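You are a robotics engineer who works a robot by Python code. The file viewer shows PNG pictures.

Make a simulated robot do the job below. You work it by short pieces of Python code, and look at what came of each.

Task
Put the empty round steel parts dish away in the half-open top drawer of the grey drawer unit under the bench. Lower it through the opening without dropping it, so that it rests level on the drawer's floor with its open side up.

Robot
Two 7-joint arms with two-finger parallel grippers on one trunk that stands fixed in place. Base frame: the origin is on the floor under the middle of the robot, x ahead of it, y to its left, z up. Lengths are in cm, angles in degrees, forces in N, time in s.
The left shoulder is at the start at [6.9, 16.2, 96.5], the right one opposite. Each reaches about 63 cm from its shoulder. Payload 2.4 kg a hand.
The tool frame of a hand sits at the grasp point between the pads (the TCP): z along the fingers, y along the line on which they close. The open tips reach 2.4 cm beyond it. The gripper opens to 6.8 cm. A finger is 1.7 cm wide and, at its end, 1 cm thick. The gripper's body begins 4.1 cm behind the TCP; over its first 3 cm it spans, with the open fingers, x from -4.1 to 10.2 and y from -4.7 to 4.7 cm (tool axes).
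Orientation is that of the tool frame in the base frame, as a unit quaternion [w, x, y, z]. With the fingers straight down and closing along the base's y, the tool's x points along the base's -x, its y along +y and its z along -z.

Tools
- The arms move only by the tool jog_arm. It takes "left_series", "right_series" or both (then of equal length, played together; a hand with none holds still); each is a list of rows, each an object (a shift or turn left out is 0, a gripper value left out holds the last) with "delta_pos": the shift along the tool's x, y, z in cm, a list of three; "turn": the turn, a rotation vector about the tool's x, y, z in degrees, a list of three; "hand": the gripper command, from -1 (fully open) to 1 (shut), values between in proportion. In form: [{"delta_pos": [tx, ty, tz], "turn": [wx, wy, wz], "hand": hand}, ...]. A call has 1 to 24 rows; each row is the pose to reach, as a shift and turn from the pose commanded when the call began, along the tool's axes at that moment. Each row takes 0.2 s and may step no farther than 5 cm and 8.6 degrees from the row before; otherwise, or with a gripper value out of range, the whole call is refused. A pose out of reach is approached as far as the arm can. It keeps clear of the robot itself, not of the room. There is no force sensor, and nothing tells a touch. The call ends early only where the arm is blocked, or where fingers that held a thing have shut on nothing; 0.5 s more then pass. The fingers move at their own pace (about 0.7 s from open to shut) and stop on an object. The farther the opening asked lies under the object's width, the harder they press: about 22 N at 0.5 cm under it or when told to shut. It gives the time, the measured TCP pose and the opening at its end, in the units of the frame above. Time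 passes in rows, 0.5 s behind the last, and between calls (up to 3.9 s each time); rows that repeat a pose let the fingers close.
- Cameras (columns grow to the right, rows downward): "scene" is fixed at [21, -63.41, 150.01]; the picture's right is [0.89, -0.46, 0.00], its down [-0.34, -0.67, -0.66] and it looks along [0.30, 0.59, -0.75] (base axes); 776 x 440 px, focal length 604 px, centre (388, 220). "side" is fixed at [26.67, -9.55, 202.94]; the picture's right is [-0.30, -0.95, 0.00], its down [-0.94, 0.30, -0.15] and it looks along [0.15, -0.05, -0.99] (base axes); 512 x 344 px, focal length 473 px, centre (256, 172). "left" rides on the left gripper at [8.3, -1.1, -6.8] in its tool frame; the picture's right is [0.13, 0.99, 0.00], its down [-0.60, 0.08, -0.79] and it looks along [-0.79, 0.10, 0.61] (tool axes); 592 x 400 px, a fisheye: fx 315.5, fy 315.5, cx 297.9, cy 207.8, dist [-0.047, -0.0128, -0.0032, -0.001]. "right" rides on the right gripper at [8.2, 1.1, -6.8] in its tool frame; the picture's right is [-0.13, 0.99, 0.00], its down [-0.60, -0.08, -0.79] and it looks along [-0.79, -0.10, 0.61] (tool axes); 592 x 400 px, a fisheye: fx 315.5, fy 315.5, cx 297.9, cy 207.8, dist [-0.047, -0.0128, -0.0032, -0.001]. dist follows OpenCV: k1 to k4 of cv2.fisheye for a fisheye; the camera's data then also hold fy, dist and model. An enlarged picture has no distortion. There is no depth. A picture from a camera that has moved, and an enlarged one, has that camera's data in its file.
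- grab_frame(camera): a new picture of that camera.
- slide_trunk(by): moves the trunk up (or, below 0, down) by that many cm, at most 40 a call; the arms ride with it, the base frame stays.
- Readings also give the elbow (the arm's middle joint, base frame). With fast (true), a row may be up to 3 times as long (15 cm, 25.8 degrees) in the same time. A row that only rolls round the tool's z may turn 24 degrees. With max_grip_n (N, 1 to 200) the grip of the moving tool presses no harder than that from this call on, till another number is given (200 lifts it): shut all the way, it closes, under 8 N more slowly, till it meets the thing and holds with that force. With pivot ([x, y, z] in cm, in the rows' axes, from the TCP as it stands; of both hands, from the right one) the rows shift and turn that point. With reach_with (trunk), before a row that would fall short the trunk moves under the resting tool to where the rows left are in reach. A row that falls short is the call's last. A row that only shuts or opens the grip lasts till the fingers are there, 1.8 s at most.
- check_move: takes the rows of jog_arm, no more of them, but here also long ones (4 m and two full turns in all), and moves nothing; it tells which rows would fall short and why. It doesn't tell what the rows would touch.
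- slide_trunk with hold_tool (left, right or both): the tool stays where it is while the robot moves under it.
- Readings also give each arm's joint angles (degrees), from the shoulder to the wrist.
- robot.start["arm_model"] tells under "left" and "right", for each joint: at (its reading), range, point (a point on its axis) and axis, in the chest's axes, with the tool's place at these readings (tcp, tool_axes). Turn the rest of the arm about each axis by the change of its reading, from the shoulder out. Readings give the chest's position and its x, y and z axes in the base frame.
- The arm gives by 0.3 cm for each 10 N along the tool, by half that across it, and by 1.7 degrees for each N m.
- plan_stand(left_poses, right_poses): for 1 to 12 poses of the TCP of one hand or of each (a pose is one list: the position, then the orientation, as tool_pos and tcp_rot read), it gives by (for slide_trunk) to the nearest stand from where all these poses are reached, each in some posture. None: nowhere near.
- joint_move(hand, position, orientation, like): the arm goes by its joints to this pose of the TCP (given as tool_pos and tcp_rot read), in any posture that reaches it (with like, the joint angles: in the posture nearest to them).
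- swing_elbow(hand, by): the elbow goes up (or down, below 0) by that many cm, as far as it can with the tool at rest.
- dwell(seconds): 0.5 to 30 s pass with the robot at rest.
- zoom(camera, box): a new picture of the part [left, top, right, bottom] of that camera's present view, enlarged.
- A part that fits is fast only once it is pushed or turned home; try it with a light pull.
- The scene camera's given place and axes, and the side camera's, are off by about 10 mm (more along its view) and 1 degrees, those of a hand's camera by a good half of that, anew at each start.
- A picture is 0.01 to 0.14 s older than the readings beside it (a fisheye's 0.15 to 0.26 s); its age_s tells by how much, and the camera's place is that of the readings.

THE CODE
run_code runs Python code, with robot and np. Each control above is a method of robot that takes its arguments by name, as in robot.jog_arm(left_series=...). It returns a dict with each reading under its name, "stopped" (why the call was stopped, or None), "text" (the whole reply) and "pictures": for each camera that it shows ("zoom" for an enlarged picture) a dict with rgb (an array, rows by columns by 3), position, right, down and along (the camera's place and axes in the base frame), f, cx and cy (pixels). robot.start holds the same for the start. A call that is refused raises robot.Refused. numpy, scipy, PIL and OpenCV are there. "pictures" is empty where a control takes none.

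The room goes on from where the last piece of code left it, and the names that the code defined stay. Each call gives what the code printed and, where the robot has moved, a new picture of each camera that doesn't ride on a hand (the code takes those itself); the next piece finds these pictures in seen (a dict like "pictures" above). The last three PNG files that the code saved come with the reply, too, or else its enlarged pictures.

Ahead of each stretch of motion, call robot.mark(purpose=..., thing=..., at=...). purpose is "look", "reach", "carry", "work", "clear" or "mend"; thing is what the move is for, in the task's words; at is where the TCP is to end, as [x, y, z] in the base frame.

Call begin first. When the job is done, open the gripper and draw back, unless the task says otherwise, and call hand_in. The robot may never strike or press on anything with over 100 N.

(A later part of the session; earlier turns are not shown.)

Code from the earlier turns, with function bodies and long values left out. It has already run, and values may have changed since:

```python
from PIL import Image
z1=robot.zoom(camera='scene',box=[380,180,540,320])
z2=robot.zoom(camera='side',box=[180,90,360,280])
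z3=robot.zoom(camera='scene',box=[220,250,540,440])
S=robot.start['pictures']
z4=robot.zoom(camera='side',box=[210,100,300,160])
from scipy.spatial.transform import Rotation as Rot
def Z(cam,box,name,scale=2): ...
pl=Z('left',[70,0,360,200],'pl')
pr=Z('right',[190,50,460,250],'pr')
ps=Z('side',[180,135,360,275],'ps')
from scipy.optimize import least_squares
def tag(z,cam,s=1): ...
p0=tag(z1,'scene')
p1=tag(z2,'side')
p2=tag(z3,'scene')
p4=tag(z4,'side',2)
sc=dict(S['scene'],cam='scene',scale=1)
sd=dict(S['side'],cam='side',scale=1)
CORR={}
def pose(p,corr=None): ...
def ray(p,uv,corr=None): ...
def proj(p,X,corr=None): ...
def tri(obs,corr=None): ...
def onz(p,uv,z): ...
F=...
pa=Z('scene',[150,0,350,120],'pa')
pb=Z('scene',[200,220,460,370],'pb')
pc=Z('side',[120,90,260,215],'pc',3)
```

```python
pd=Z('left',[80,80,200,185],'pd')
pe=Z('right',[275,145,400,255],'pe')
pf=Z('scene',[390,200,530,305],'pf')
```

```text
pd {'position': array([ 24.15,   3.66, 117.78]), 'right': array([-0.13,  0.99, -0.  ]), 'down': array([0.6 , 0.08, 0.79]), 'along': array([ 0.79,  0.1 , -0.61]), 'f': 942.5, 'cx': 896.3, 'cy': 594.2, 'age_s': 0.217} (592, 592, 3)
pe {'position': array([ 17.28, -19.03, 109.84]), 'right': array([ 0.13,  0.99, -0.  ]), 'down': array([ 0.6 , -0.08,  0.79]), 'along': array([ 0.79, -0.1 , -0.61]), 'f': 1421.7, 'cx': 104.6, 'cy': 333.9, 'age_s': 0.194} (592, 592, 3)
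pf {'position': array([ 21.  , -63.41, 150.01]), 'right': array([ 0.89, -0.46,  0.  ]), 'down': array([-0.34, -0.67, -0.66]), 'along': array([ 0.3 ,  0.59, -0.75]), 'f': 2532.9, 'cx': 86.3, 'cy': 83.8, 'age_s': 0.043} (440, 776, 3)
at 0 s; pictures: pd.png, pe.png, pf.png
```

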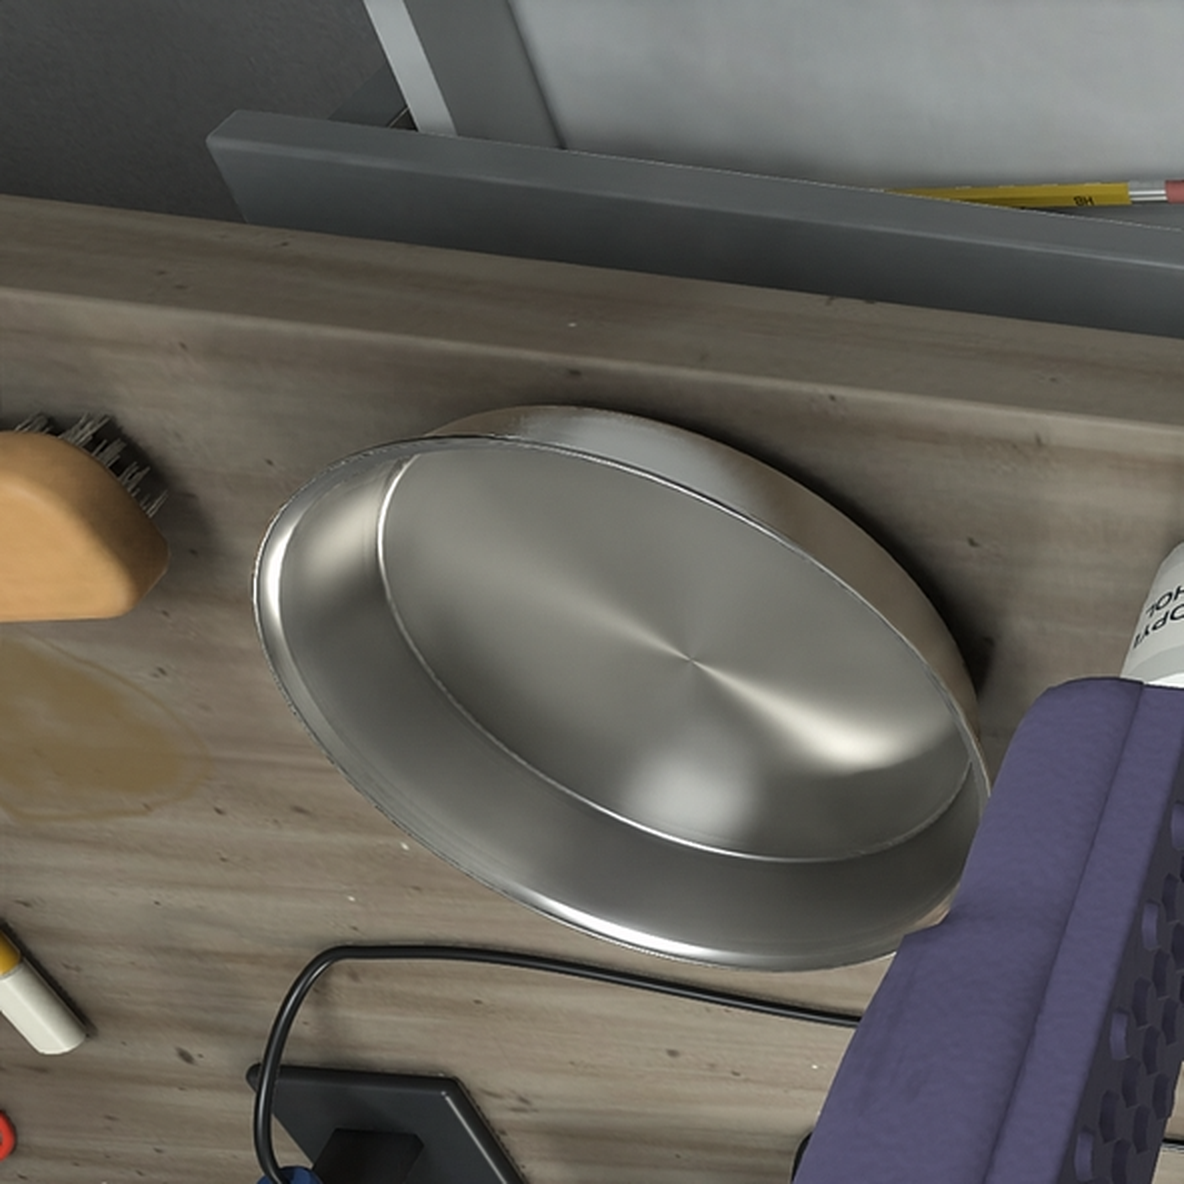

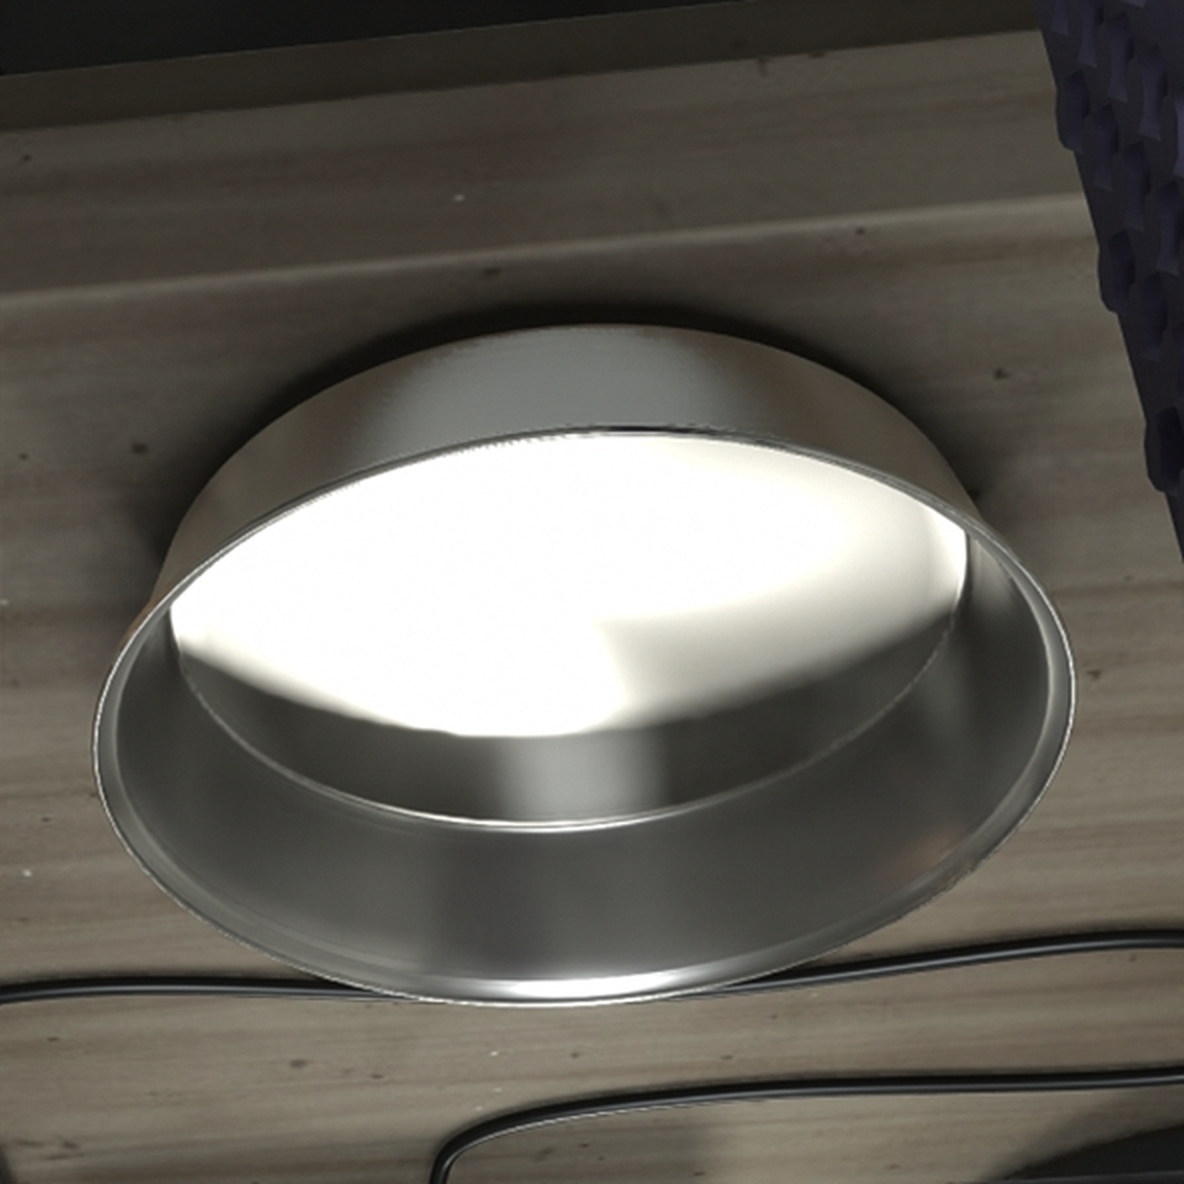

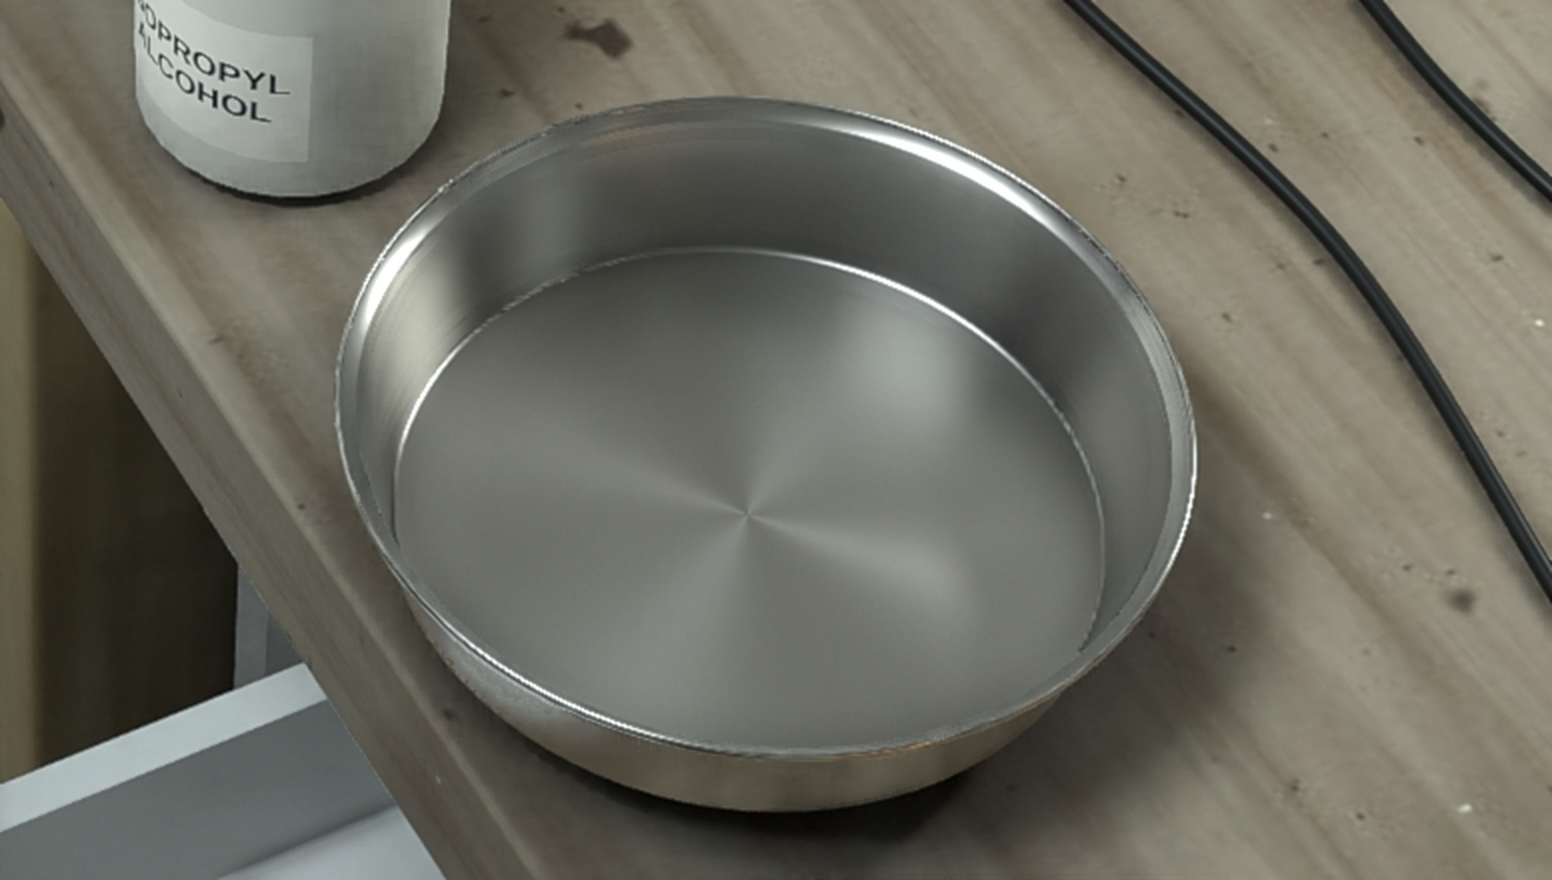

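```python
F.update({
'dishc':[(pf,(747,514)),(p4,(484,389)),(pd,(692,660))],
'w1':[(pf,(438,779)),(pd,(572,324)),(pe,(459,197))],
'd1':[(pf,(449,714)),(pd,(573,372)),(pe,(490,271))],
'd2':[(pf,(302,507)),(pd,(828,392)),(pe,(860,231))][::2],
'd3':[(pd,(974,542)),(pe,(1001,374)),(pc,(1110,530))],
'stain':[(pf,(610,38)),(pc,(880,353))],
'cspot':[(pc,(356,839)),(pl,(1116,804))],
'benchcorner':[(sc,(330,151)),(pc,(345,868)),(pl,(1128,792))],
'mat':[(pc,(886,945)),(pl,(975,409))],
'foot1':[(pc,(745,943)),(pl,(1027,441))],
'knob1':[(pb,(1186,541)),(pl,(849,613)),(pr,(796,367))],
'knob2':[(pb,(1332,583)),(pl,(806,652)),(pr,(723,434))],
'drFLin_top':[(pb,(434,693)),(ps,(298,567)),(pl,(885,162))],
'panelL_in':[(pb,(339,564)),(ps,(234,607)),(pl,(966,146))],
'panelL_out':[(pb,(288,583)),(ps,(243,634)),(pl,(971,91))],
'spot':[(p0,(97,107)),(pl,(845,747)),(pr,(1050,630)),(pc,(845,729))],
})
K=[(pa,(728,580),(32.44,4.87-4.35,108.65)),(pa,(545,364),(31.62,8.28,108.6)),(pb,(410,381),(25.54,-24.53,100.69)),
(pr,(792,457),(24.72,-16.79,100.64)),(pr,(778,600),(26.36,-16.79,100.64)),(pr,(52,544),(24.72,-23.59,100.64)),(pr,(113,660),(26.36,-23.59,100.64)),
(pl,(757,853),(31.62,1.46,108.6)),(pl,(767,935),(33.26,1.46,108.6))]
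cams=['scene','side','left','right']
def BA(F,K,useK=True,level=[('d1','d2','d3','stain','cspot'),('drFLin_top','drFRin_top'),('knob1','knob2')]):
    names=list(F)
    x0=np.concatenate([np.zeros(24)]+[tri(F[n],{})[0] for n in names])
    def un(x): return {c:x[6*i:6*i+6] for i,c in enumerate(cams)},{n:x[24+3*i:27+3*i] for i,n in enumerate(names)}
    def res(x):
        C,P=un(x);r=[]
        for c in cams:
            s=np.array([.7,.7,1.2,.7,.7,.7]) if c in('scene','side') else np.array([.35,.35,.5,.4,.4,.4])
            r+=list(C[c]/s)
        for n in names:
            for p,uv in F[n]: r+=list((proj(p,P[n],C)-uv)/(0.8*p['scale']))
        if useK:
            for p,uv,X in K:
                o,d=ray(p,uv,C); r+=list(np.cross(np.array(X)-o,d)/0.12)
        for L in level:
            zs=np.array([P[n][2] for n in L]); r+=list((zs-zs.mean())/0.05)
        r.append(P['foot1'][2]/0.3)
        return np.array(r)
    s=least_squares(res,x0,loss='soft_l1')
    C,P=un(s.x);cov=np.linalg.inv(s.jac.T@s.jac);sg=np.sqrt(np.diag(cov))
    for c in cams: print(c,C[c])
    for i,n in enumerate(names): print(n,P[n],sg[24+3*i:27+3*i],[round(float(np.linalg.norm(proj(p,P[n],C)-uv)),1) for p,uv in F[n]])
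    for p,uv,X in K:
        o,d=ray(p,uv,C);print(p['cam'],round(np.linalg.norm(np.cross(np.array(X)-o,d)),2),end='; ')
    print()
    return C,P
C0,P0=BA(F,K,False)
CORR,P=BA(F,K,True)
```

```text
scene [-1.42  0.01 -1.65  0.93  0.23 -0.31]
side [ 0.   -0.43  0.99 -0.12  0.41 -0.18]
left [ 0.18 -0.21 -0.36  0.12  0.19  0.21]
right [-0.08  0.35  1.05 -0.   -0.04  0.  ]
dishc [ 54.43 -18.27  80.7 ] [0.67 0.35 0.6 ] [0.3, 0.1, 0.4]
knob1 [52.82 -4.59 50.12] [0.74 0.42 1.  ] [0.3, 1.1, 1.1]
knob2 [56.42 -8.3  50.12] [0.78 0.42 1.  ] [0.5, 0.6, 1.5]
eraser [ 57.56 -12.72  48.83] [0.79 0.42 1.02] [0.5, 0.4, 1.4]
benchcorner [48.04 14.75 79.1 ] [0.63 0.46 0.66] [0.4, 1.3, 0.8]
drFLin_top [27.66 -1.52 54.45] [0.58 0.39 0.92] [0.3, 0.4, 0.1]
drFRin_top [ 27.52 -34.43  54.45] [0.61 0.52 0.92] [2.9, 0.8]
panelL_in [26.42  2.81 56.73] [0.58 0.41 0.91] [1.2, 1.1, 0.6]
panelL_out [24.7   2.81 56.79] [0.57 0.41 0.91] [0.7, 1.6, 1.8]
pentip [ 58.59 -41.52  80.08] [0.73 0.52 0.63] [0.8, 1.7, 1.0, 1.3]
spot [47.74 -1.44 78.19] [0.62 0.35 0.63] [0.4, 1.5, 1.2, 0.7]
lampbtn [78.03 -5.3  84.09] [0.89 0.41 0.61] [0.5, 0.3, 0.5]
w1 [ 47.64 -19.4   78.31] [0.62 0.35 0.62] [0.4, 0.4, 0.6]
d1 [ 47.99 -19.03  79.56] [0.62 0.34 0.61] [0.8, 0.1, 0.5]
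d2 [ 47.9  -13.73  79.53] [0.62 0.33 0.61] [1.1, 0.6]
d3 [ 51.15 -11.45  79.57] [0.64 0.33 0.61] [0.5, 0.2, 1.1]
stain [58.86 -6.06 79.55] [0.71 0.36 0.61] [0.0, 0.1]
cspot [48.69 14.12 79.54] [0.63 0.46 0.61] [1.1, 1.2]
mat [49.25  4.95 -0.52] [0.88 0.61 2.38] [0.1, 0.1]
foot1 [51.44 11.8  -0.01] [0.77 0.61 0.3 ] [1.3, 1.4]
scene 0.56; scene 0.5; scene 0.43; right 0.4; right 0.39; right 0.46; right 0.54; left 0.43; left 0.42; 
scene [-1.57 -0.45 -1.93  0.93  0.41 -0.35]
side [-0.05 -0.53  0.47 -0.04  0.25 -0.23]
left [ 0.41  0.1  -0.35 -0.03  0.33  0.25]
right [0.19 0.66 1.21 0.01 0.07 0.03]
dishc [ 54.83 -17.96  80.85] [0.24 0.15 0.24] [0.2, 0.3, 0.1]
knob1 [53.34 -4.17 49.96] [0.37 0.24 0.6 ] [0.2, 0.8, 0.7]
knob2 [56.97 -7.91 49.96] [0.4  0.24 0.6 ] [0.4, 0.4, 1.0]
eraser [ 58.12 -12.35  48.66] [0.41 0.25 0.63] [0.6, 0.7, 1.8]
benchcorner [48.39 15.18 79.25] [0.24 0.21 0.34] [0.6, 1.4, 0.8]
drFLin_top [27.99 -1.13 54.4 ] [0.23 0.2  0.5 ] [0.2, 0.2, 0.1]
drFRin_top [ 27.9  -34.16  54.39] [0.25 0.31 0.5 ] [2.9, 0.8]
panelL_in [26.74  3.2  56.71] [0.22 0.2  0.5 ] [1.2, 1.2, 0.6]
panelL_out [25.01  3.21 56.77] [0.22 0.21 0.5 ] [0.7, 1.6, 1.8]
pentip [ 59.06 -41.28  80.13] [0.32 0.26 0.31] [0.8, 2.5, 1.5, 1.2]
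spot [48.1  -1.09 78.33] [0.21 0.15 0.26] [0.3, 1.3, 0.5, 0.6]
lampbtn [78.56 -4.94 84.27] [0.42 0.22 0.33] [0.6, 0.5, 0.6]
w1 [ 48.   -19.09  78.44] [0.21 0.14 0.24] [0.5, 0.6, 0.6]
d1 [ 48.35 -18.72  79.7 ] [0.2  0.14 0.23] [0.6, 0.1, 0.5]
d2 [ 48.25 -13.41  79.67] [0.2  0.13 0.23] [0.6, 0.4]
d3 [ 51.52 -11.13  79.7 ] [0.22 0.14 0.24] [0.4, 0.0, 1.1]
stain [59.29 -5.7  79.69] [0.27 0.16 0.24] [0.2, 0.5]
cspot [49.04 14.55 79.68] [0.23 0.2  0.24] [1.1, 1.1]
mat [49.77  5.51 -0.62] [0.59 0.42 2.3 ] [0.1, 0.1]
foot1 [51.94 12.37 -0.01] [0.46 0.41 0.3 ] [1.3, 1.3]
scene 0.08; scene 0.01; scene 0.06; right 0.06; right 0.1; right 0.06; right 0.09; left 0.03; left 0.04;
at 0 s; pictures: none, as the robot has not moved
```

```python
rim=[(pf,[(336,400),(352,312),(440,190),(560,123),(730,96),(900,124),(1060,207),(1160,325),(1197,460),(1170,570),(1070,685),(920,748),(780,759),(620,733),(480,660),(380,555)]),
(p4,[(485,39),(153,360),(815,360),(485,684),(250,133),(718,133),(250,590),(715,592)]),
(pd,[(252,585),(290,497),(450,433),(600,455),(800,547),(930,670),(750,970),(560,922),(400,827),(290,700)]),
(pe,[(91,755),(150,610),(320,487),(620,425),(850,460),(1020,562),(1077,690),(1030,808),(850,940),(550,1006),(300,970),(150,875)])]
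inner=[(pf,[(395,500),(420,400),(520,298),(720,248),(900,288),(1040,390),(1104,530),(1085,645)]),
(p4,[(485,125),(212,390),(759,390),(300,192),(670,195)]),
(pd,[(380,540),(410,457),(430,670),(600,808),(800,860),(930,825)]),
(pe,[(180,660),(290,772),(540,828),(800,768),(940,640)])]
outb=[(pf,[(780,811),(600,777),(970,768),(480,700)]),(pe,[(600,324),(400,358),(250,437),(800,357),(920,437)]),(pd,[(560,405),(700,432),(850,516),(950,625)])]
def fitc(obs,x0):
    def r(x): return [np.linalg.norm(onz(p,uv,x[2])[:2]-x[:2])-x[3] for p,l in obs for uv in l]
    s=least_squares(r,x0);print(s.x,np.std(s.fun));return s.x
RIM=fitc(rim,[55,-18,83,7]);INN=fitc(inner,[55,-18,81,6]);OUT=fitc(outb,[55,-18,80,6])
# drawer floor
print('floor corner FL',tri([(pb,(474,781)),(ps,(303,557))]))
for p,uv in [(pb,(474,781)),(pb,(1270,447)),(pb,(900,607)),(pr,(903,0)),(pr,(834,447))]:
    o,d=ray(p,uv);print('left wall foot',o+d*(-1.1-o[1])/d[1])
for p,uv in [(pb,(1222,372)),(pr,(943,0)),(pr,(866,445)),(pl,(880,685)),(ps,(191,212))]: print('left wall top',onz(p,uv,54.4))
for p,uv in [(pl,(456,629)),(pr,(117,0)),(pr,(274,532)),(ps,(682,65))]: print('right wall top',onz(p,uv,54.4))
for p,uv in [(pl,(285,45)),(pl,(497,633)),(ps,(667,70)),(ps,(778,405)),(pr,(155,0)),(pr,(299,528))]:
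    o,d=ray(p,uv);print('right wall foot',o+d*(-34.16-o[1])/d[1])
print('unit top corner',tri([(pd,(207,142)),(pr,(179,565))]),tri([(pl,(929,703)),(pr,(976,478))]))
print('bottle',onz(pc,(870,505),87),onz(pf,(300,200),79.7))
for uv in [(935,320),(1000,430)]: print('brush',onz(p4,uv,82.5))
print('brush',tri([(p1,(328,61)),(p2,(670,205)),(pr,(218,868))]))
print('handle',tri([(p2,(93,346)),(ps,(453,629))]))
```

```text
[ 54.83 -17.99  83.81   7.5 ] 0.04438701416694819
[ 54.83 -17.96  80.86   6.35] 0.03350927113069879
[ 54.88 -17.97  80.85   6.5 ] 0.0365378436019699
floor corner FL (array([28.53, -1.33, 48.89]), [0.01, 0.01])
left wall foot [28.57 -1.1  48.52]
left wall foot [58.38 -1.1  48.42]
left wall foot [43.93 -1.1  48.18]
left wall foot [37.29 -1.1  48.65]
left wall foot [59.41 -1.1  48.8 ]
left wall top [56.15 -1.25 54.4 ]
left wall top [35.74 -1.19 54.4 ]
left wall top [55.76 -1.04 54.4 ]
left wall top [56.77 -1.12 54.4 ]
left wall top [51.61 -1.08 54.4 ]
right wall top [ 56.53 -34.36  54.4 ]
right wall top [ 31.45 -34.24  54.4 ]
right wall top [ 57.09 -34.36  54.4 ]
right wall top [ 51.39 -34.29  54.4 ]
right wall foot [ 28.41 -34.16  48.64]
right wall foot [ 59.1  -34.16  49.2 ]
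right wall foot [ 52.28 -34.16  48.74]
right wall foot [ 28.67 -34.16  48.58]
right wall foot [ 33.02 -34.16  48.58]
right wall foot [ 60.63 -34.16  49.17]
unit top corner (array([ 55.01, -38.64,  59.48]), [0.04, 0.04]) (array([55.06,  3.14, 59.43]), [0.06, 0.06])
bottle [52.94 -4.33 87.  ] [51.76 -6.77 79.7 ]
brush [ 52.93 -28.21  82.5 ]
brush [ 50.03 -28.84  82.5 ]
brush (array([ 52.57, -32.87,  82.54]), [0.11, 0.07, 0.15])
handle (array([21.16, -9.29, 50.88]), [0.11, 0.11])
at 0 s; pictures: none, as the robot has not moved
```

```python
LIP=fitc([(pf,[(357,400),(1171,460),(740,122)]),(pe,[(117,745),(1050,680),(550,980)]),(pd,[(281,590)]),(p4,[(174,362),(796,362),(485,60)])],[55,-18,83,7])
print('slope',np.degrees(np.arctan2(LIP[3]-INN[3],LIP[2]-INN[2])),np.degrees(np.arctan2(RIM[3]-OUT[3],RIM[2]-OUT[2])))
from scipy.spatial.transform import Slerp
def q2R(q): return Rot.from_quat([q[1],q[2],q[3],q[0]])
def R2q(R): x,y,z,w=R.as_quat();return [w,x,y,z]
cmdP=np.array(robot.start['right_tool_pos'],float);cmdR=q2R(robot.start['right_tcp_rot'])
def rows(poses,P0=None,R0=None):
    P0=cmdP if P0 is None else P0;R0=cmdR if R0 is None else R0
    out=[]
    for p,R,h in poses:
        r={'delta_pos':[float(v) for v in R0.inv().apply(np.asarray(p)-P0)],'turn':[float(v) for v in (R0.inv()*R).as_rotvec(degrees=True)]}
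        if h is not None:r['hand']=float(h)
        out.append(r)
    return out
def grasp(C,zfloor,az=12,a=17):
    n=np.array([np.cos(np.radians(az)),np.sin(np.radians(az)),0]);a=np.radians(a);up=np.array([0,0,1.])
    tz=n*np.sin(a)-up*np.cos(a);ty=n*np.cos(a)+up*np.sin(a);tx=np.cross(ty,tz)
    tip=np.array([C[0],C[1],zfloor+0.5])-n*6.57
    return tip-2.4*tz,Rot.from_matrix(np.array([tx,ty,tz]).T)
G,RG=grasp(RIM,INN[2]);tz=RG.apply([0,0,1]);PRE=G-5.5*tz
print(G,PRE,RG.as_matrix())
off=G-np.array([RIM[0],RIM[1],79.7])
way=[PRE,G,G+[0,0,4],off+[37,-17.7,83.7],off+[37,-17.7,69],off+[43,-17.7,58],off+[43,-17.7,48.4]]
print(np.array(way))
print(robot.check_move(right_series=rows([(w,RG,0) for w in way]))['text'])
```

```text
[ 54.81 -17.97  83.59   7.09] 0.04143207046362049
slope 15.297605693993043 18.794327309288324
[ 47.72 -19.5   83.66] [ 46.15 -19.83  88.92] [[-0.21  0.94  0.29]
 [ 0.98  0.2   0.06]
 [ 0.    0.29 -0.96]]
[[ 46.15 -19.83  88.92]
 [ 47.72 -19.5   83.66]
 [ 47.72 -19.5   87.66]
 [ 29.89 -19.21  87.66]
 [ 29.89 -19.21  72.96]
 [ 35.89 -19.21  61.96]
 [ 35.89 -19.21  52.36]]
right hand would fall short: row 5 (row 5: joint 4 at its end (1 is at the shoulder); short by 10.7 cm and 0.0 degrees; another posture of the arm reaches the last pose; with reach_with the robot looks for a place from which the rows are in reach)
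at 0 s; pictures: scene, side
```

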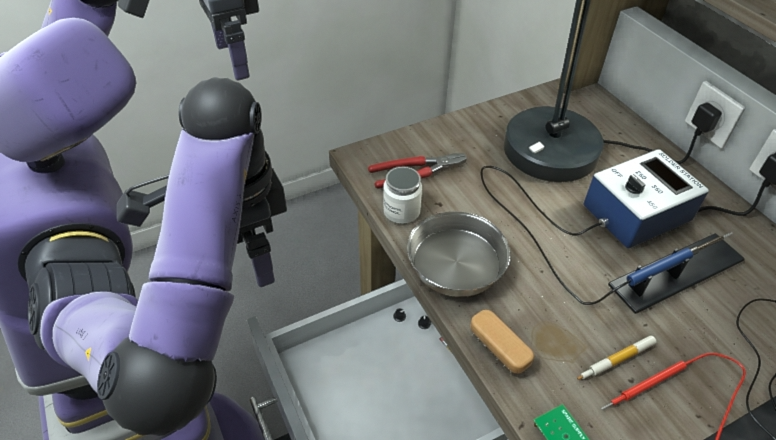

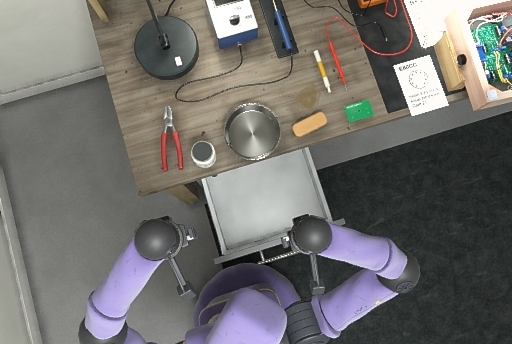

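```python
M=robot.start['arm_model']['right']
def fk(q,rd=robot.start):
    pts=np.array(M['point']+[M['tcp']],float);ax=np.array(M['axis'],float);T=np.array(M['tool_axes'],float)
    for i in range(7):
        R=Rot.from_rotvec(ax[i]/np.linalg.norm(ax[i])*(q[i]-M['at'][i]),degrees=True)
        pts[i+1:]=pts[i]+R.apply(pts[i+1:]-pts[i]);T=R.apply(T)
        if i<6: ax[i+1:]=R.apply(ax[i+1:])
    A=np.array(rd['chest axes']);return np.array(rd['chest position'])+pts@A,T@A
q=list(M['at']);print(fk(q)[0])
for j in(2,120,130,140,144):
    q[3]=j;p=fk(q)[0];print(j,np.linalg.norm(p[5]-p[1]))
for az in (25,35,45,55):
  for yy in (-18,-21):
    G,RG=grasp(RIM,INN[2],az);tz=RG.apply([0,0,1]);PRE=G-5.5*tz
    off=G-np.array([RIM[0],RIM[1],79.7])
    way=[PRE,G,G+[0,0,4],off+[37,yy,83.7],off+[37,yy,69],off+[42.5,yy,58],off+[42.5,yy,48.4]]
    print(az,yy,robot.check_move(right_series=rows([(w,RG,0) for w in way]))['text'])
```

```text
[[  6.93 -10.16  96.46]
 [  6.93 -16.27  96.47]
 [  8.46 -22.64  99.37]
 [ 13.64 -36.36 107.89]
 [ 18.13 -32.67 112.7 ]
 [ 25.24 -21.28 119.4 ]
 [ 25.25 -21.24 113.91]
 [ 25.28 -21.15 102.81]]
2 46.08570064323549
120 27.57828281818212
130 24.240873937914937
140 20.72290203286425
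144 19.27159016677725
25 -18 every row is in reach
25 -21 every row is in reach
35 -18 every row is in reach
35 -21 every row is in reach
45 -18 every row is in reach
45 -21 every row is in reach
55 -18 every row is in reach
55 -21 every row is in reach
at 0 s; pictures: scene, side
```

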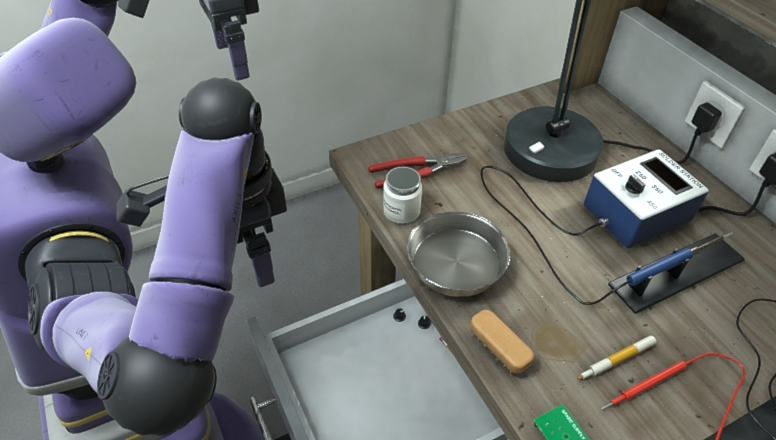

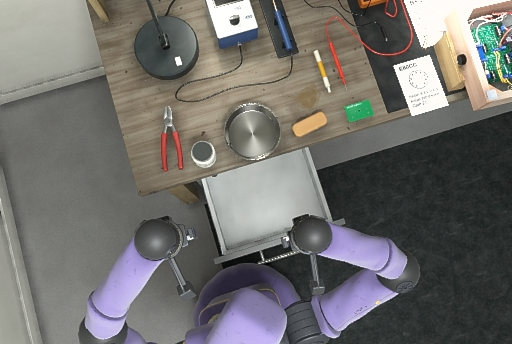

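```python
def go(poses,**kw):
    global cmdP,cmdR,last
    last=robot.jog_arm(right_series=rows(poses),**kw)
    print(last['text'])
    if last['stopped']:
        cmdP=np.array(last['right_tool_pos']);cmdR=q2R(last['right_tcp_rot'])
    else: cmdP=np.array(poses[-1][0],float);cmdR=poses[-1][1]
    print('err',np.array(last['right_tool_pos'])-poses[-1][0],(q2R(last['right_tcp_rot'])*poses[-1][1].inv()).as_rotvec(degrees=True))
    return last
ease=lambda t:t*t*(3-2*t)
G,RG=grasp(RIM,INN[2],30);tz=RG.apply([0,0,1]);PRE=G-5.5*tz
print(G,PRE)
sl=Slerp([0,1],Rot.concatenate([cmdR,RG]));Cn=PRE-7*tz;N=13;poses=[]
for i in range(1,N+1):
    s=ease(i/N);poses.append(((1-s)**2*cmdP+2*s*(1-s)*Cn+s*s*PRE,sl(s),-1+s))
print(robot.check_move(right_series=rows(poses))['text'])
robot.mark(purpose='reach',thing='steel parts dish',at=[float(v) for v in G])
go(poses)
pg=Z('right',[170,20,560,330],'pg')
ph=Z('scene',[330,160,540,330],'ph')
```

```text
[ 48.53 -21.62  83.66] [ 47.14 -22.43  88.92]
every row is in reach
t: 3.7
left_tool_pos: [32.44, 4.83, 111.01]
left_tcp_rot: [-0.001, -0.001, 1.0, 0.0]
left_width: 6.82
left_joint angles: [159.8, 12.1, -103.1, 63.5, 142.1, -115.1, 56.5]
left_elbow: [20.02, 18.74, 116.42]
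right_tool_pos: [47.18, -22.68, 88.79]
right_tcp_rot: [0.072, 0.495, 0.856, 0.129]
right_width: 3.29
right_joint angles: [130.7, 52.7, -115.1, 83.2, 108.8, -73.4, 86.7]
right_elbow: [21.72, -33.85, 103.35]
right joints allow a turn about the tool's z of: [90.0, -260.0]
trunk travel left (down, up): [-18.2, 66.8]
chest position: [5.47, 0.83, 96.99]
chest axes: [[0.9791, -0.0019, -0.2036], [0.0, 1.0, -0.0091], [0.2036, 0.0089, 0.979]]
err [ 0.04 -0.25 -0.13] [ 0.22  0.13 -0.04]
pg {'position': array([ 42.17, -15.99,  95.76]), 'right': array([0.89, 0.36, 0.29]), 'down': array([ 0.04, -0.68,  0.73]), 'along': array([ 0.46, -0.64, -0.62]), 'f': 213.9, 'cx': 133.1, 'cy': 458.5, 'age_s': 0.194} (592, 592, 3)
ph {'position': array([ 21.  , -63.41, 150.01]), 'right': array([ 0.89, -0.46,  0.  ]), 'down': array([-0.34, -0.67, -0.66]), 'along': array([ 0.3 ,  0.59, -0.75]), 'f': 1564.4, 'cx': 266.4, 'cy': 155.3, 'age_s': 0.076} (440, 776, 3)
at 4 s; pictures: scene, side, pg.png, ph.png
```

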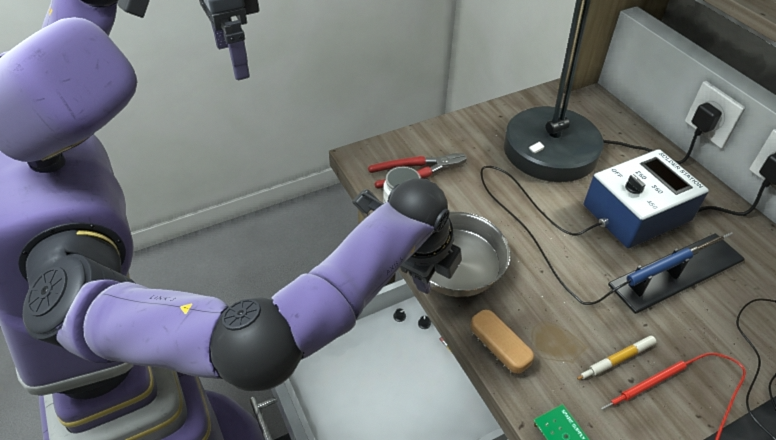

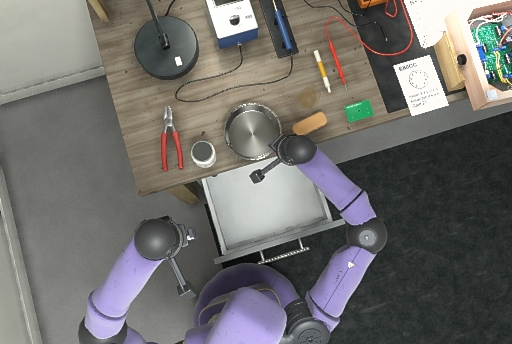

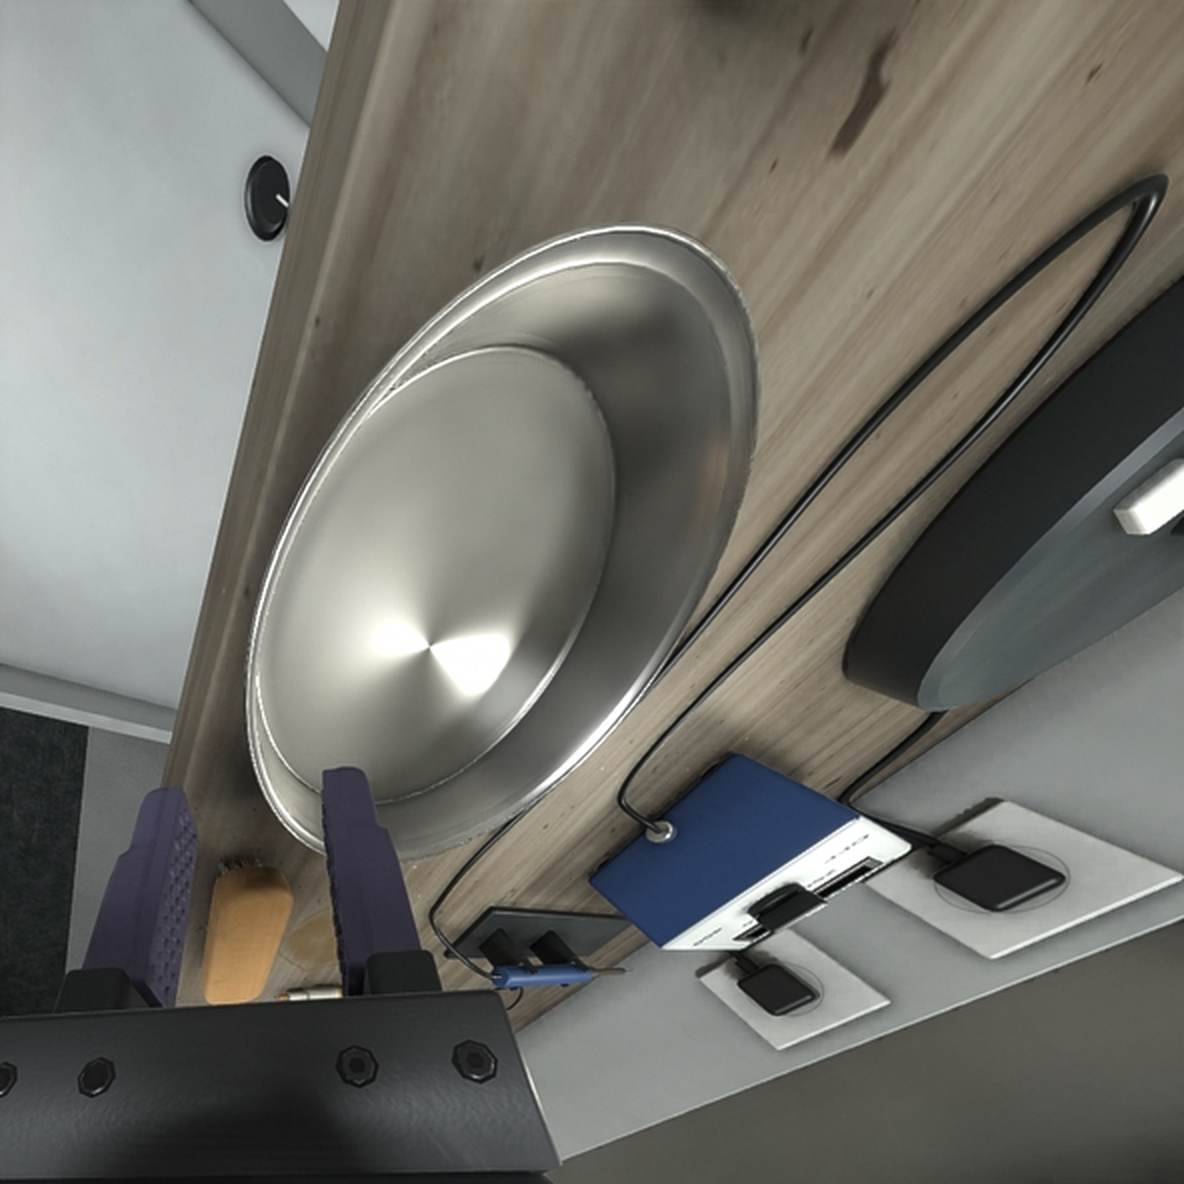

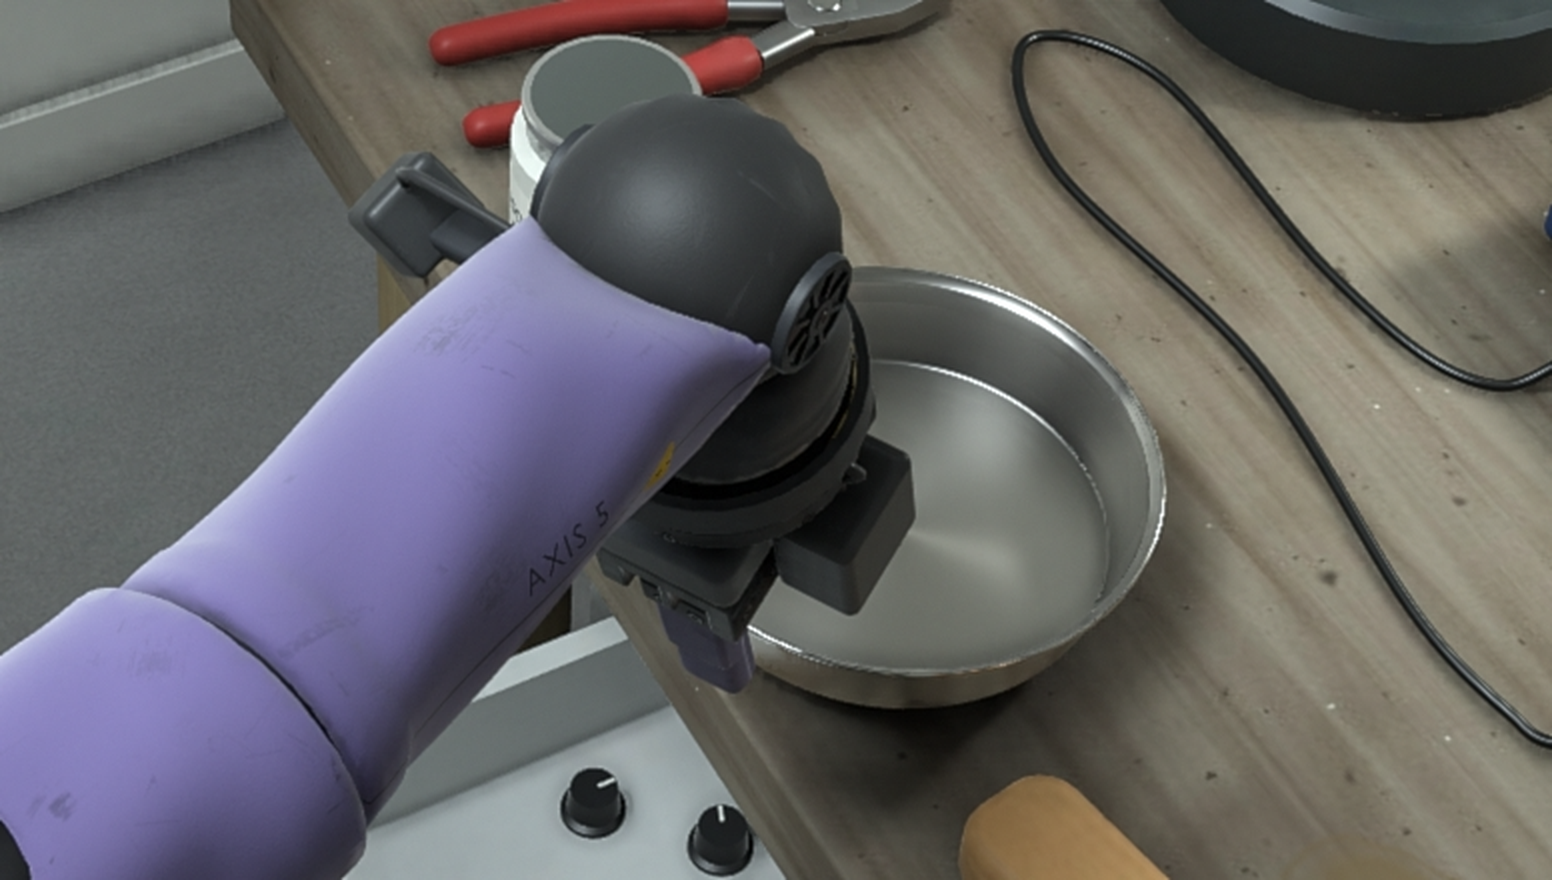

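```python
for n in('dishc','d2','d3','knob1','lampbtn','d1','stain'): print(n,proj(pg,P[n]))
F['dishc'].append((pg,(430,647)));F['d2'].append((pg,(318,321)));F['d3'].append((pg,(478,265)));F['knob1'].append((pg,(270,191)))
K+=[(pg,(323,769),np.array(last['right_tool_pos'])+q2R(last['right_tcp_rot']).apply([.82,1.645,2.4])),(pg,(181,788),np.array(last['right_tool_pos'])+q2R(last['right_tcp_rot']).apply([.82,-1.645,2.4]))]
CORR,P=BA(F,K,True)
rg=(pg,[(630,223),(759,380),(720,565),(640,703),(500,828),(245,690),(270,560),(350,408),(480,278),(280,825),(720,262)])
ig=(pg,[(500,346),(615,480),(580,620),(480,755),(400,797),(290,770)])
RIM=fitc(rim+[rg],RIM);INN=fitc(inner+[ig],INN)
def fit_r(obs,r,x0):
    s=least_squares(lambda x:[np.linalg.norm(onz(p,uv,x[2])[:2]-x[:2])-r for p,l in obs for uv in l],x0[:3]);print(s.x,np.std(s.fun))
fit_r([rg],RIM[3],RIM);fit_r([ig],INN[3],INN)
```

```text
dishc [435.28 638.97]
d2 [328.64 309.89]
d3 [489.69 251.26]
knob1 [277.03 188.94]
lampbtn [1161.42  498.53]
d1 [253.71 583.33]
stain [864.58 113.32]
scene [-1.52 -0.26 -1.74  1.03  0.31 -0.12]
side [-0.24 -0.46  0.63 -0.09  0.42 -0.01]
left [ 0.47  0.16 -0.41  0.08  0.01  0.29]
right [ 0.23  0.64  1.02  0.   -0.18  0.21]
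dishc [ 54.54 -18.1   81.08] [0.12 0.07 0.16] [0.8, 0.1, 0.5, 2.0]
knob1 [52.89 -4.41 50.66] [0.2  0.17 0.37] [0.6, 1.1, 1.6, 1.4]
knob2 [56.49 -8.14 50.66] [0.21 0.16 0.37] [0.3, 0.8, 1.4]
eraser [ 57.63 -12.54  49.33] [0.22 0.15 0.4 ] [0.6, 0.4, 1.5]
benchcorner [48.23 14.94 79.5 ] [0.18 0.18 0.26] [0.6, 1.2, 1.0]
drFLin_top [27.81 -1.26 54.94] [0.14 0.16 0.32] [0.3, 0.4, 0.1]
drFRin_top [ 27.58 -34.12  54.94] [0.13 0.18 0.32] [2.9, 0.8]
panelL_in [26.59  3.06 57.24] [0.15 0.18 0.31] [1.5, 1.3, 0.7]
panelL_out [24.88  3.07 57.29] [0.15 0.19 0.32] [0.5, 1.8, 1.6]
pentip [ 58.63 -41.34  80.39] [0.19 0.12 0.25] [0.7, 3.0, 1.8, 1.2]
spot [47.89 -1.26 78.59] [0.12 0.11 0.17] [0.2, 1.1, 0.2, 0.7]
lampbtn [78.18 -5.2  84.45] [0.27 0.16 0.25] [0.5, 0.3, 0.5]
w1 [ 47.73 -19.19  78.68] [0.1  0.06 0.17] [0.2, 0.2, 0.4]
d1 [ 48.09 -18.83  79.92] [0.1  0.06 0.16] [0.9, 0.3, 0.5]
d2 [ 48.01 -13.53  79.9 ] [0.1  0.07 0.16] [0.7, 0.3, 0.5]
d3 [ 51.29 -11.29  79.9 ] [0.11 0.08 0.16] [0.1, 0.8, 1.8, 0.9]
stain [59.   -5.88 79.91] [0.15 0.11 0.16] [0.2, 0.5]
cspot [48.89 14.32 79.9 ] [0.17 0.16 0.17] [1.2, 1.3]
mat [49.44  5.12  0.07] [0.49 0.34 2.28] [0.5, 0.4]
foot1 [51.73 12.01  0.  ] [0.32 0.35 0.3 ] [1.4, 1.8]
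scene 0.1; scene 0.02; scene 0.02; right 0.13; right 0.16; right 0.11; right 0.18; left 0.04; left 0.08; right 0.1; right 0.21; 
[ 54.53 -18.13  84.08   7.48] 0.0860084174169306
[ 54.52 -18.1   81.11   6.32] 0.039545539161533506
[ 54.46 -18.19  84.29] 0.048665597685772125
[ 54.48 -18.09  81.18] 0.04061611903628891
at 4 s; pictures: none, as the robot has not moved
```

```python
C=np.array([54.51,-18.12]);ZB=79.95
G,RG=grasp(C,81.13,30)
P0_=cmdP.copy();poses=[(P0_+(G-P0_)*ease(i/6),RG,0) for i in range(1,7)]+[(G,RG,1)]
robot.mark(purpose='reach',thing='steel parts dish',at=[float(v) for v in G])
go(poses);grip=last
pi_=Z('right',[190,20,560,330],'pi')
pj=Z('left',[60,60,200,185],'pj')
pk=Z('scene',[390,200,530,305],'pk')
```

```text
t: 6.2
left_tool_pos: [32.43, 4.85, 111.0]
left_tcp_rot: [-0.001, -0.001, 1.0, 0.0]
left_width: 6.82
left_joint angles: [159.7, 11.9, -103.1, 63.3, 142.1, -115.1, 56.5]
left_elbow: [19.67, 18.64, 116.62]
right_tool_pos: [48.28, -21.85, 84.03]
right_tcp_rot: [0.08, 0.489, 0.858, 0.135]
right_width: 0.43
right_joint angles: [122.9, 51.8, -115.5, 83.7, 105.0, -64.8, 87.2]
right_elbow: [22.95, -33.61, 101.65]
right joints allow a turn about the tool's z of: [90.0, -260.0]
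trunk travel left (down, up): [-18.2, 66.8]
chest position: [5.2, 1.01, 96.97]
chest axes: [[0.9791, -0.0016, -0.2034], [-0.0004, 1.0, -0.0098], [0.2034, 0.0097, 0.979]]
err [ 0.07 -0.09  0.1 ] [ 0.27 -1.06  0.59]
pi {'position': array([ 43.14, -15.13,  90.48]), 'right': array([0.88, 0.37, 0.31]), 'down': array([ 0.03, -0.68,  0.73]), 'along': array([ 0.48, -0.63, -0.61]), 'f': 213.9, 'cx': 133.1, 'cy': 458.5, 'age_s': 0.203} (592, 592, 3)
pj {'position': array([ 24.15,   3.64, 117.79]), 'right': array([-0.13,  0.99, -0.  ]), 'down': array([0.6 , 0.08, 0.79]), 'along': array([ 0.79,  0.1 , -0.61]), 'f': 707.8, 'cx': 820.5, 'cy': 577.3, 'age_s': 0.226} (592, 592, 3)
pk {'position': array([ 21.  , -63.41, 150.01]), 'right': array([ 0.89, -0.46,  0.  ]), 'down': array([-0.34, -0.67, -0.66]), 'along': array([ 0.3 ,  0.59, -0.75]), 'f': 2532.9, 'cx': 86.3, 'cy': 83.8, 'age_s': 0.052} (440, 776, 3)
at 6 s; pictures: scene, side, pi.png, pj.png, pk.png
```

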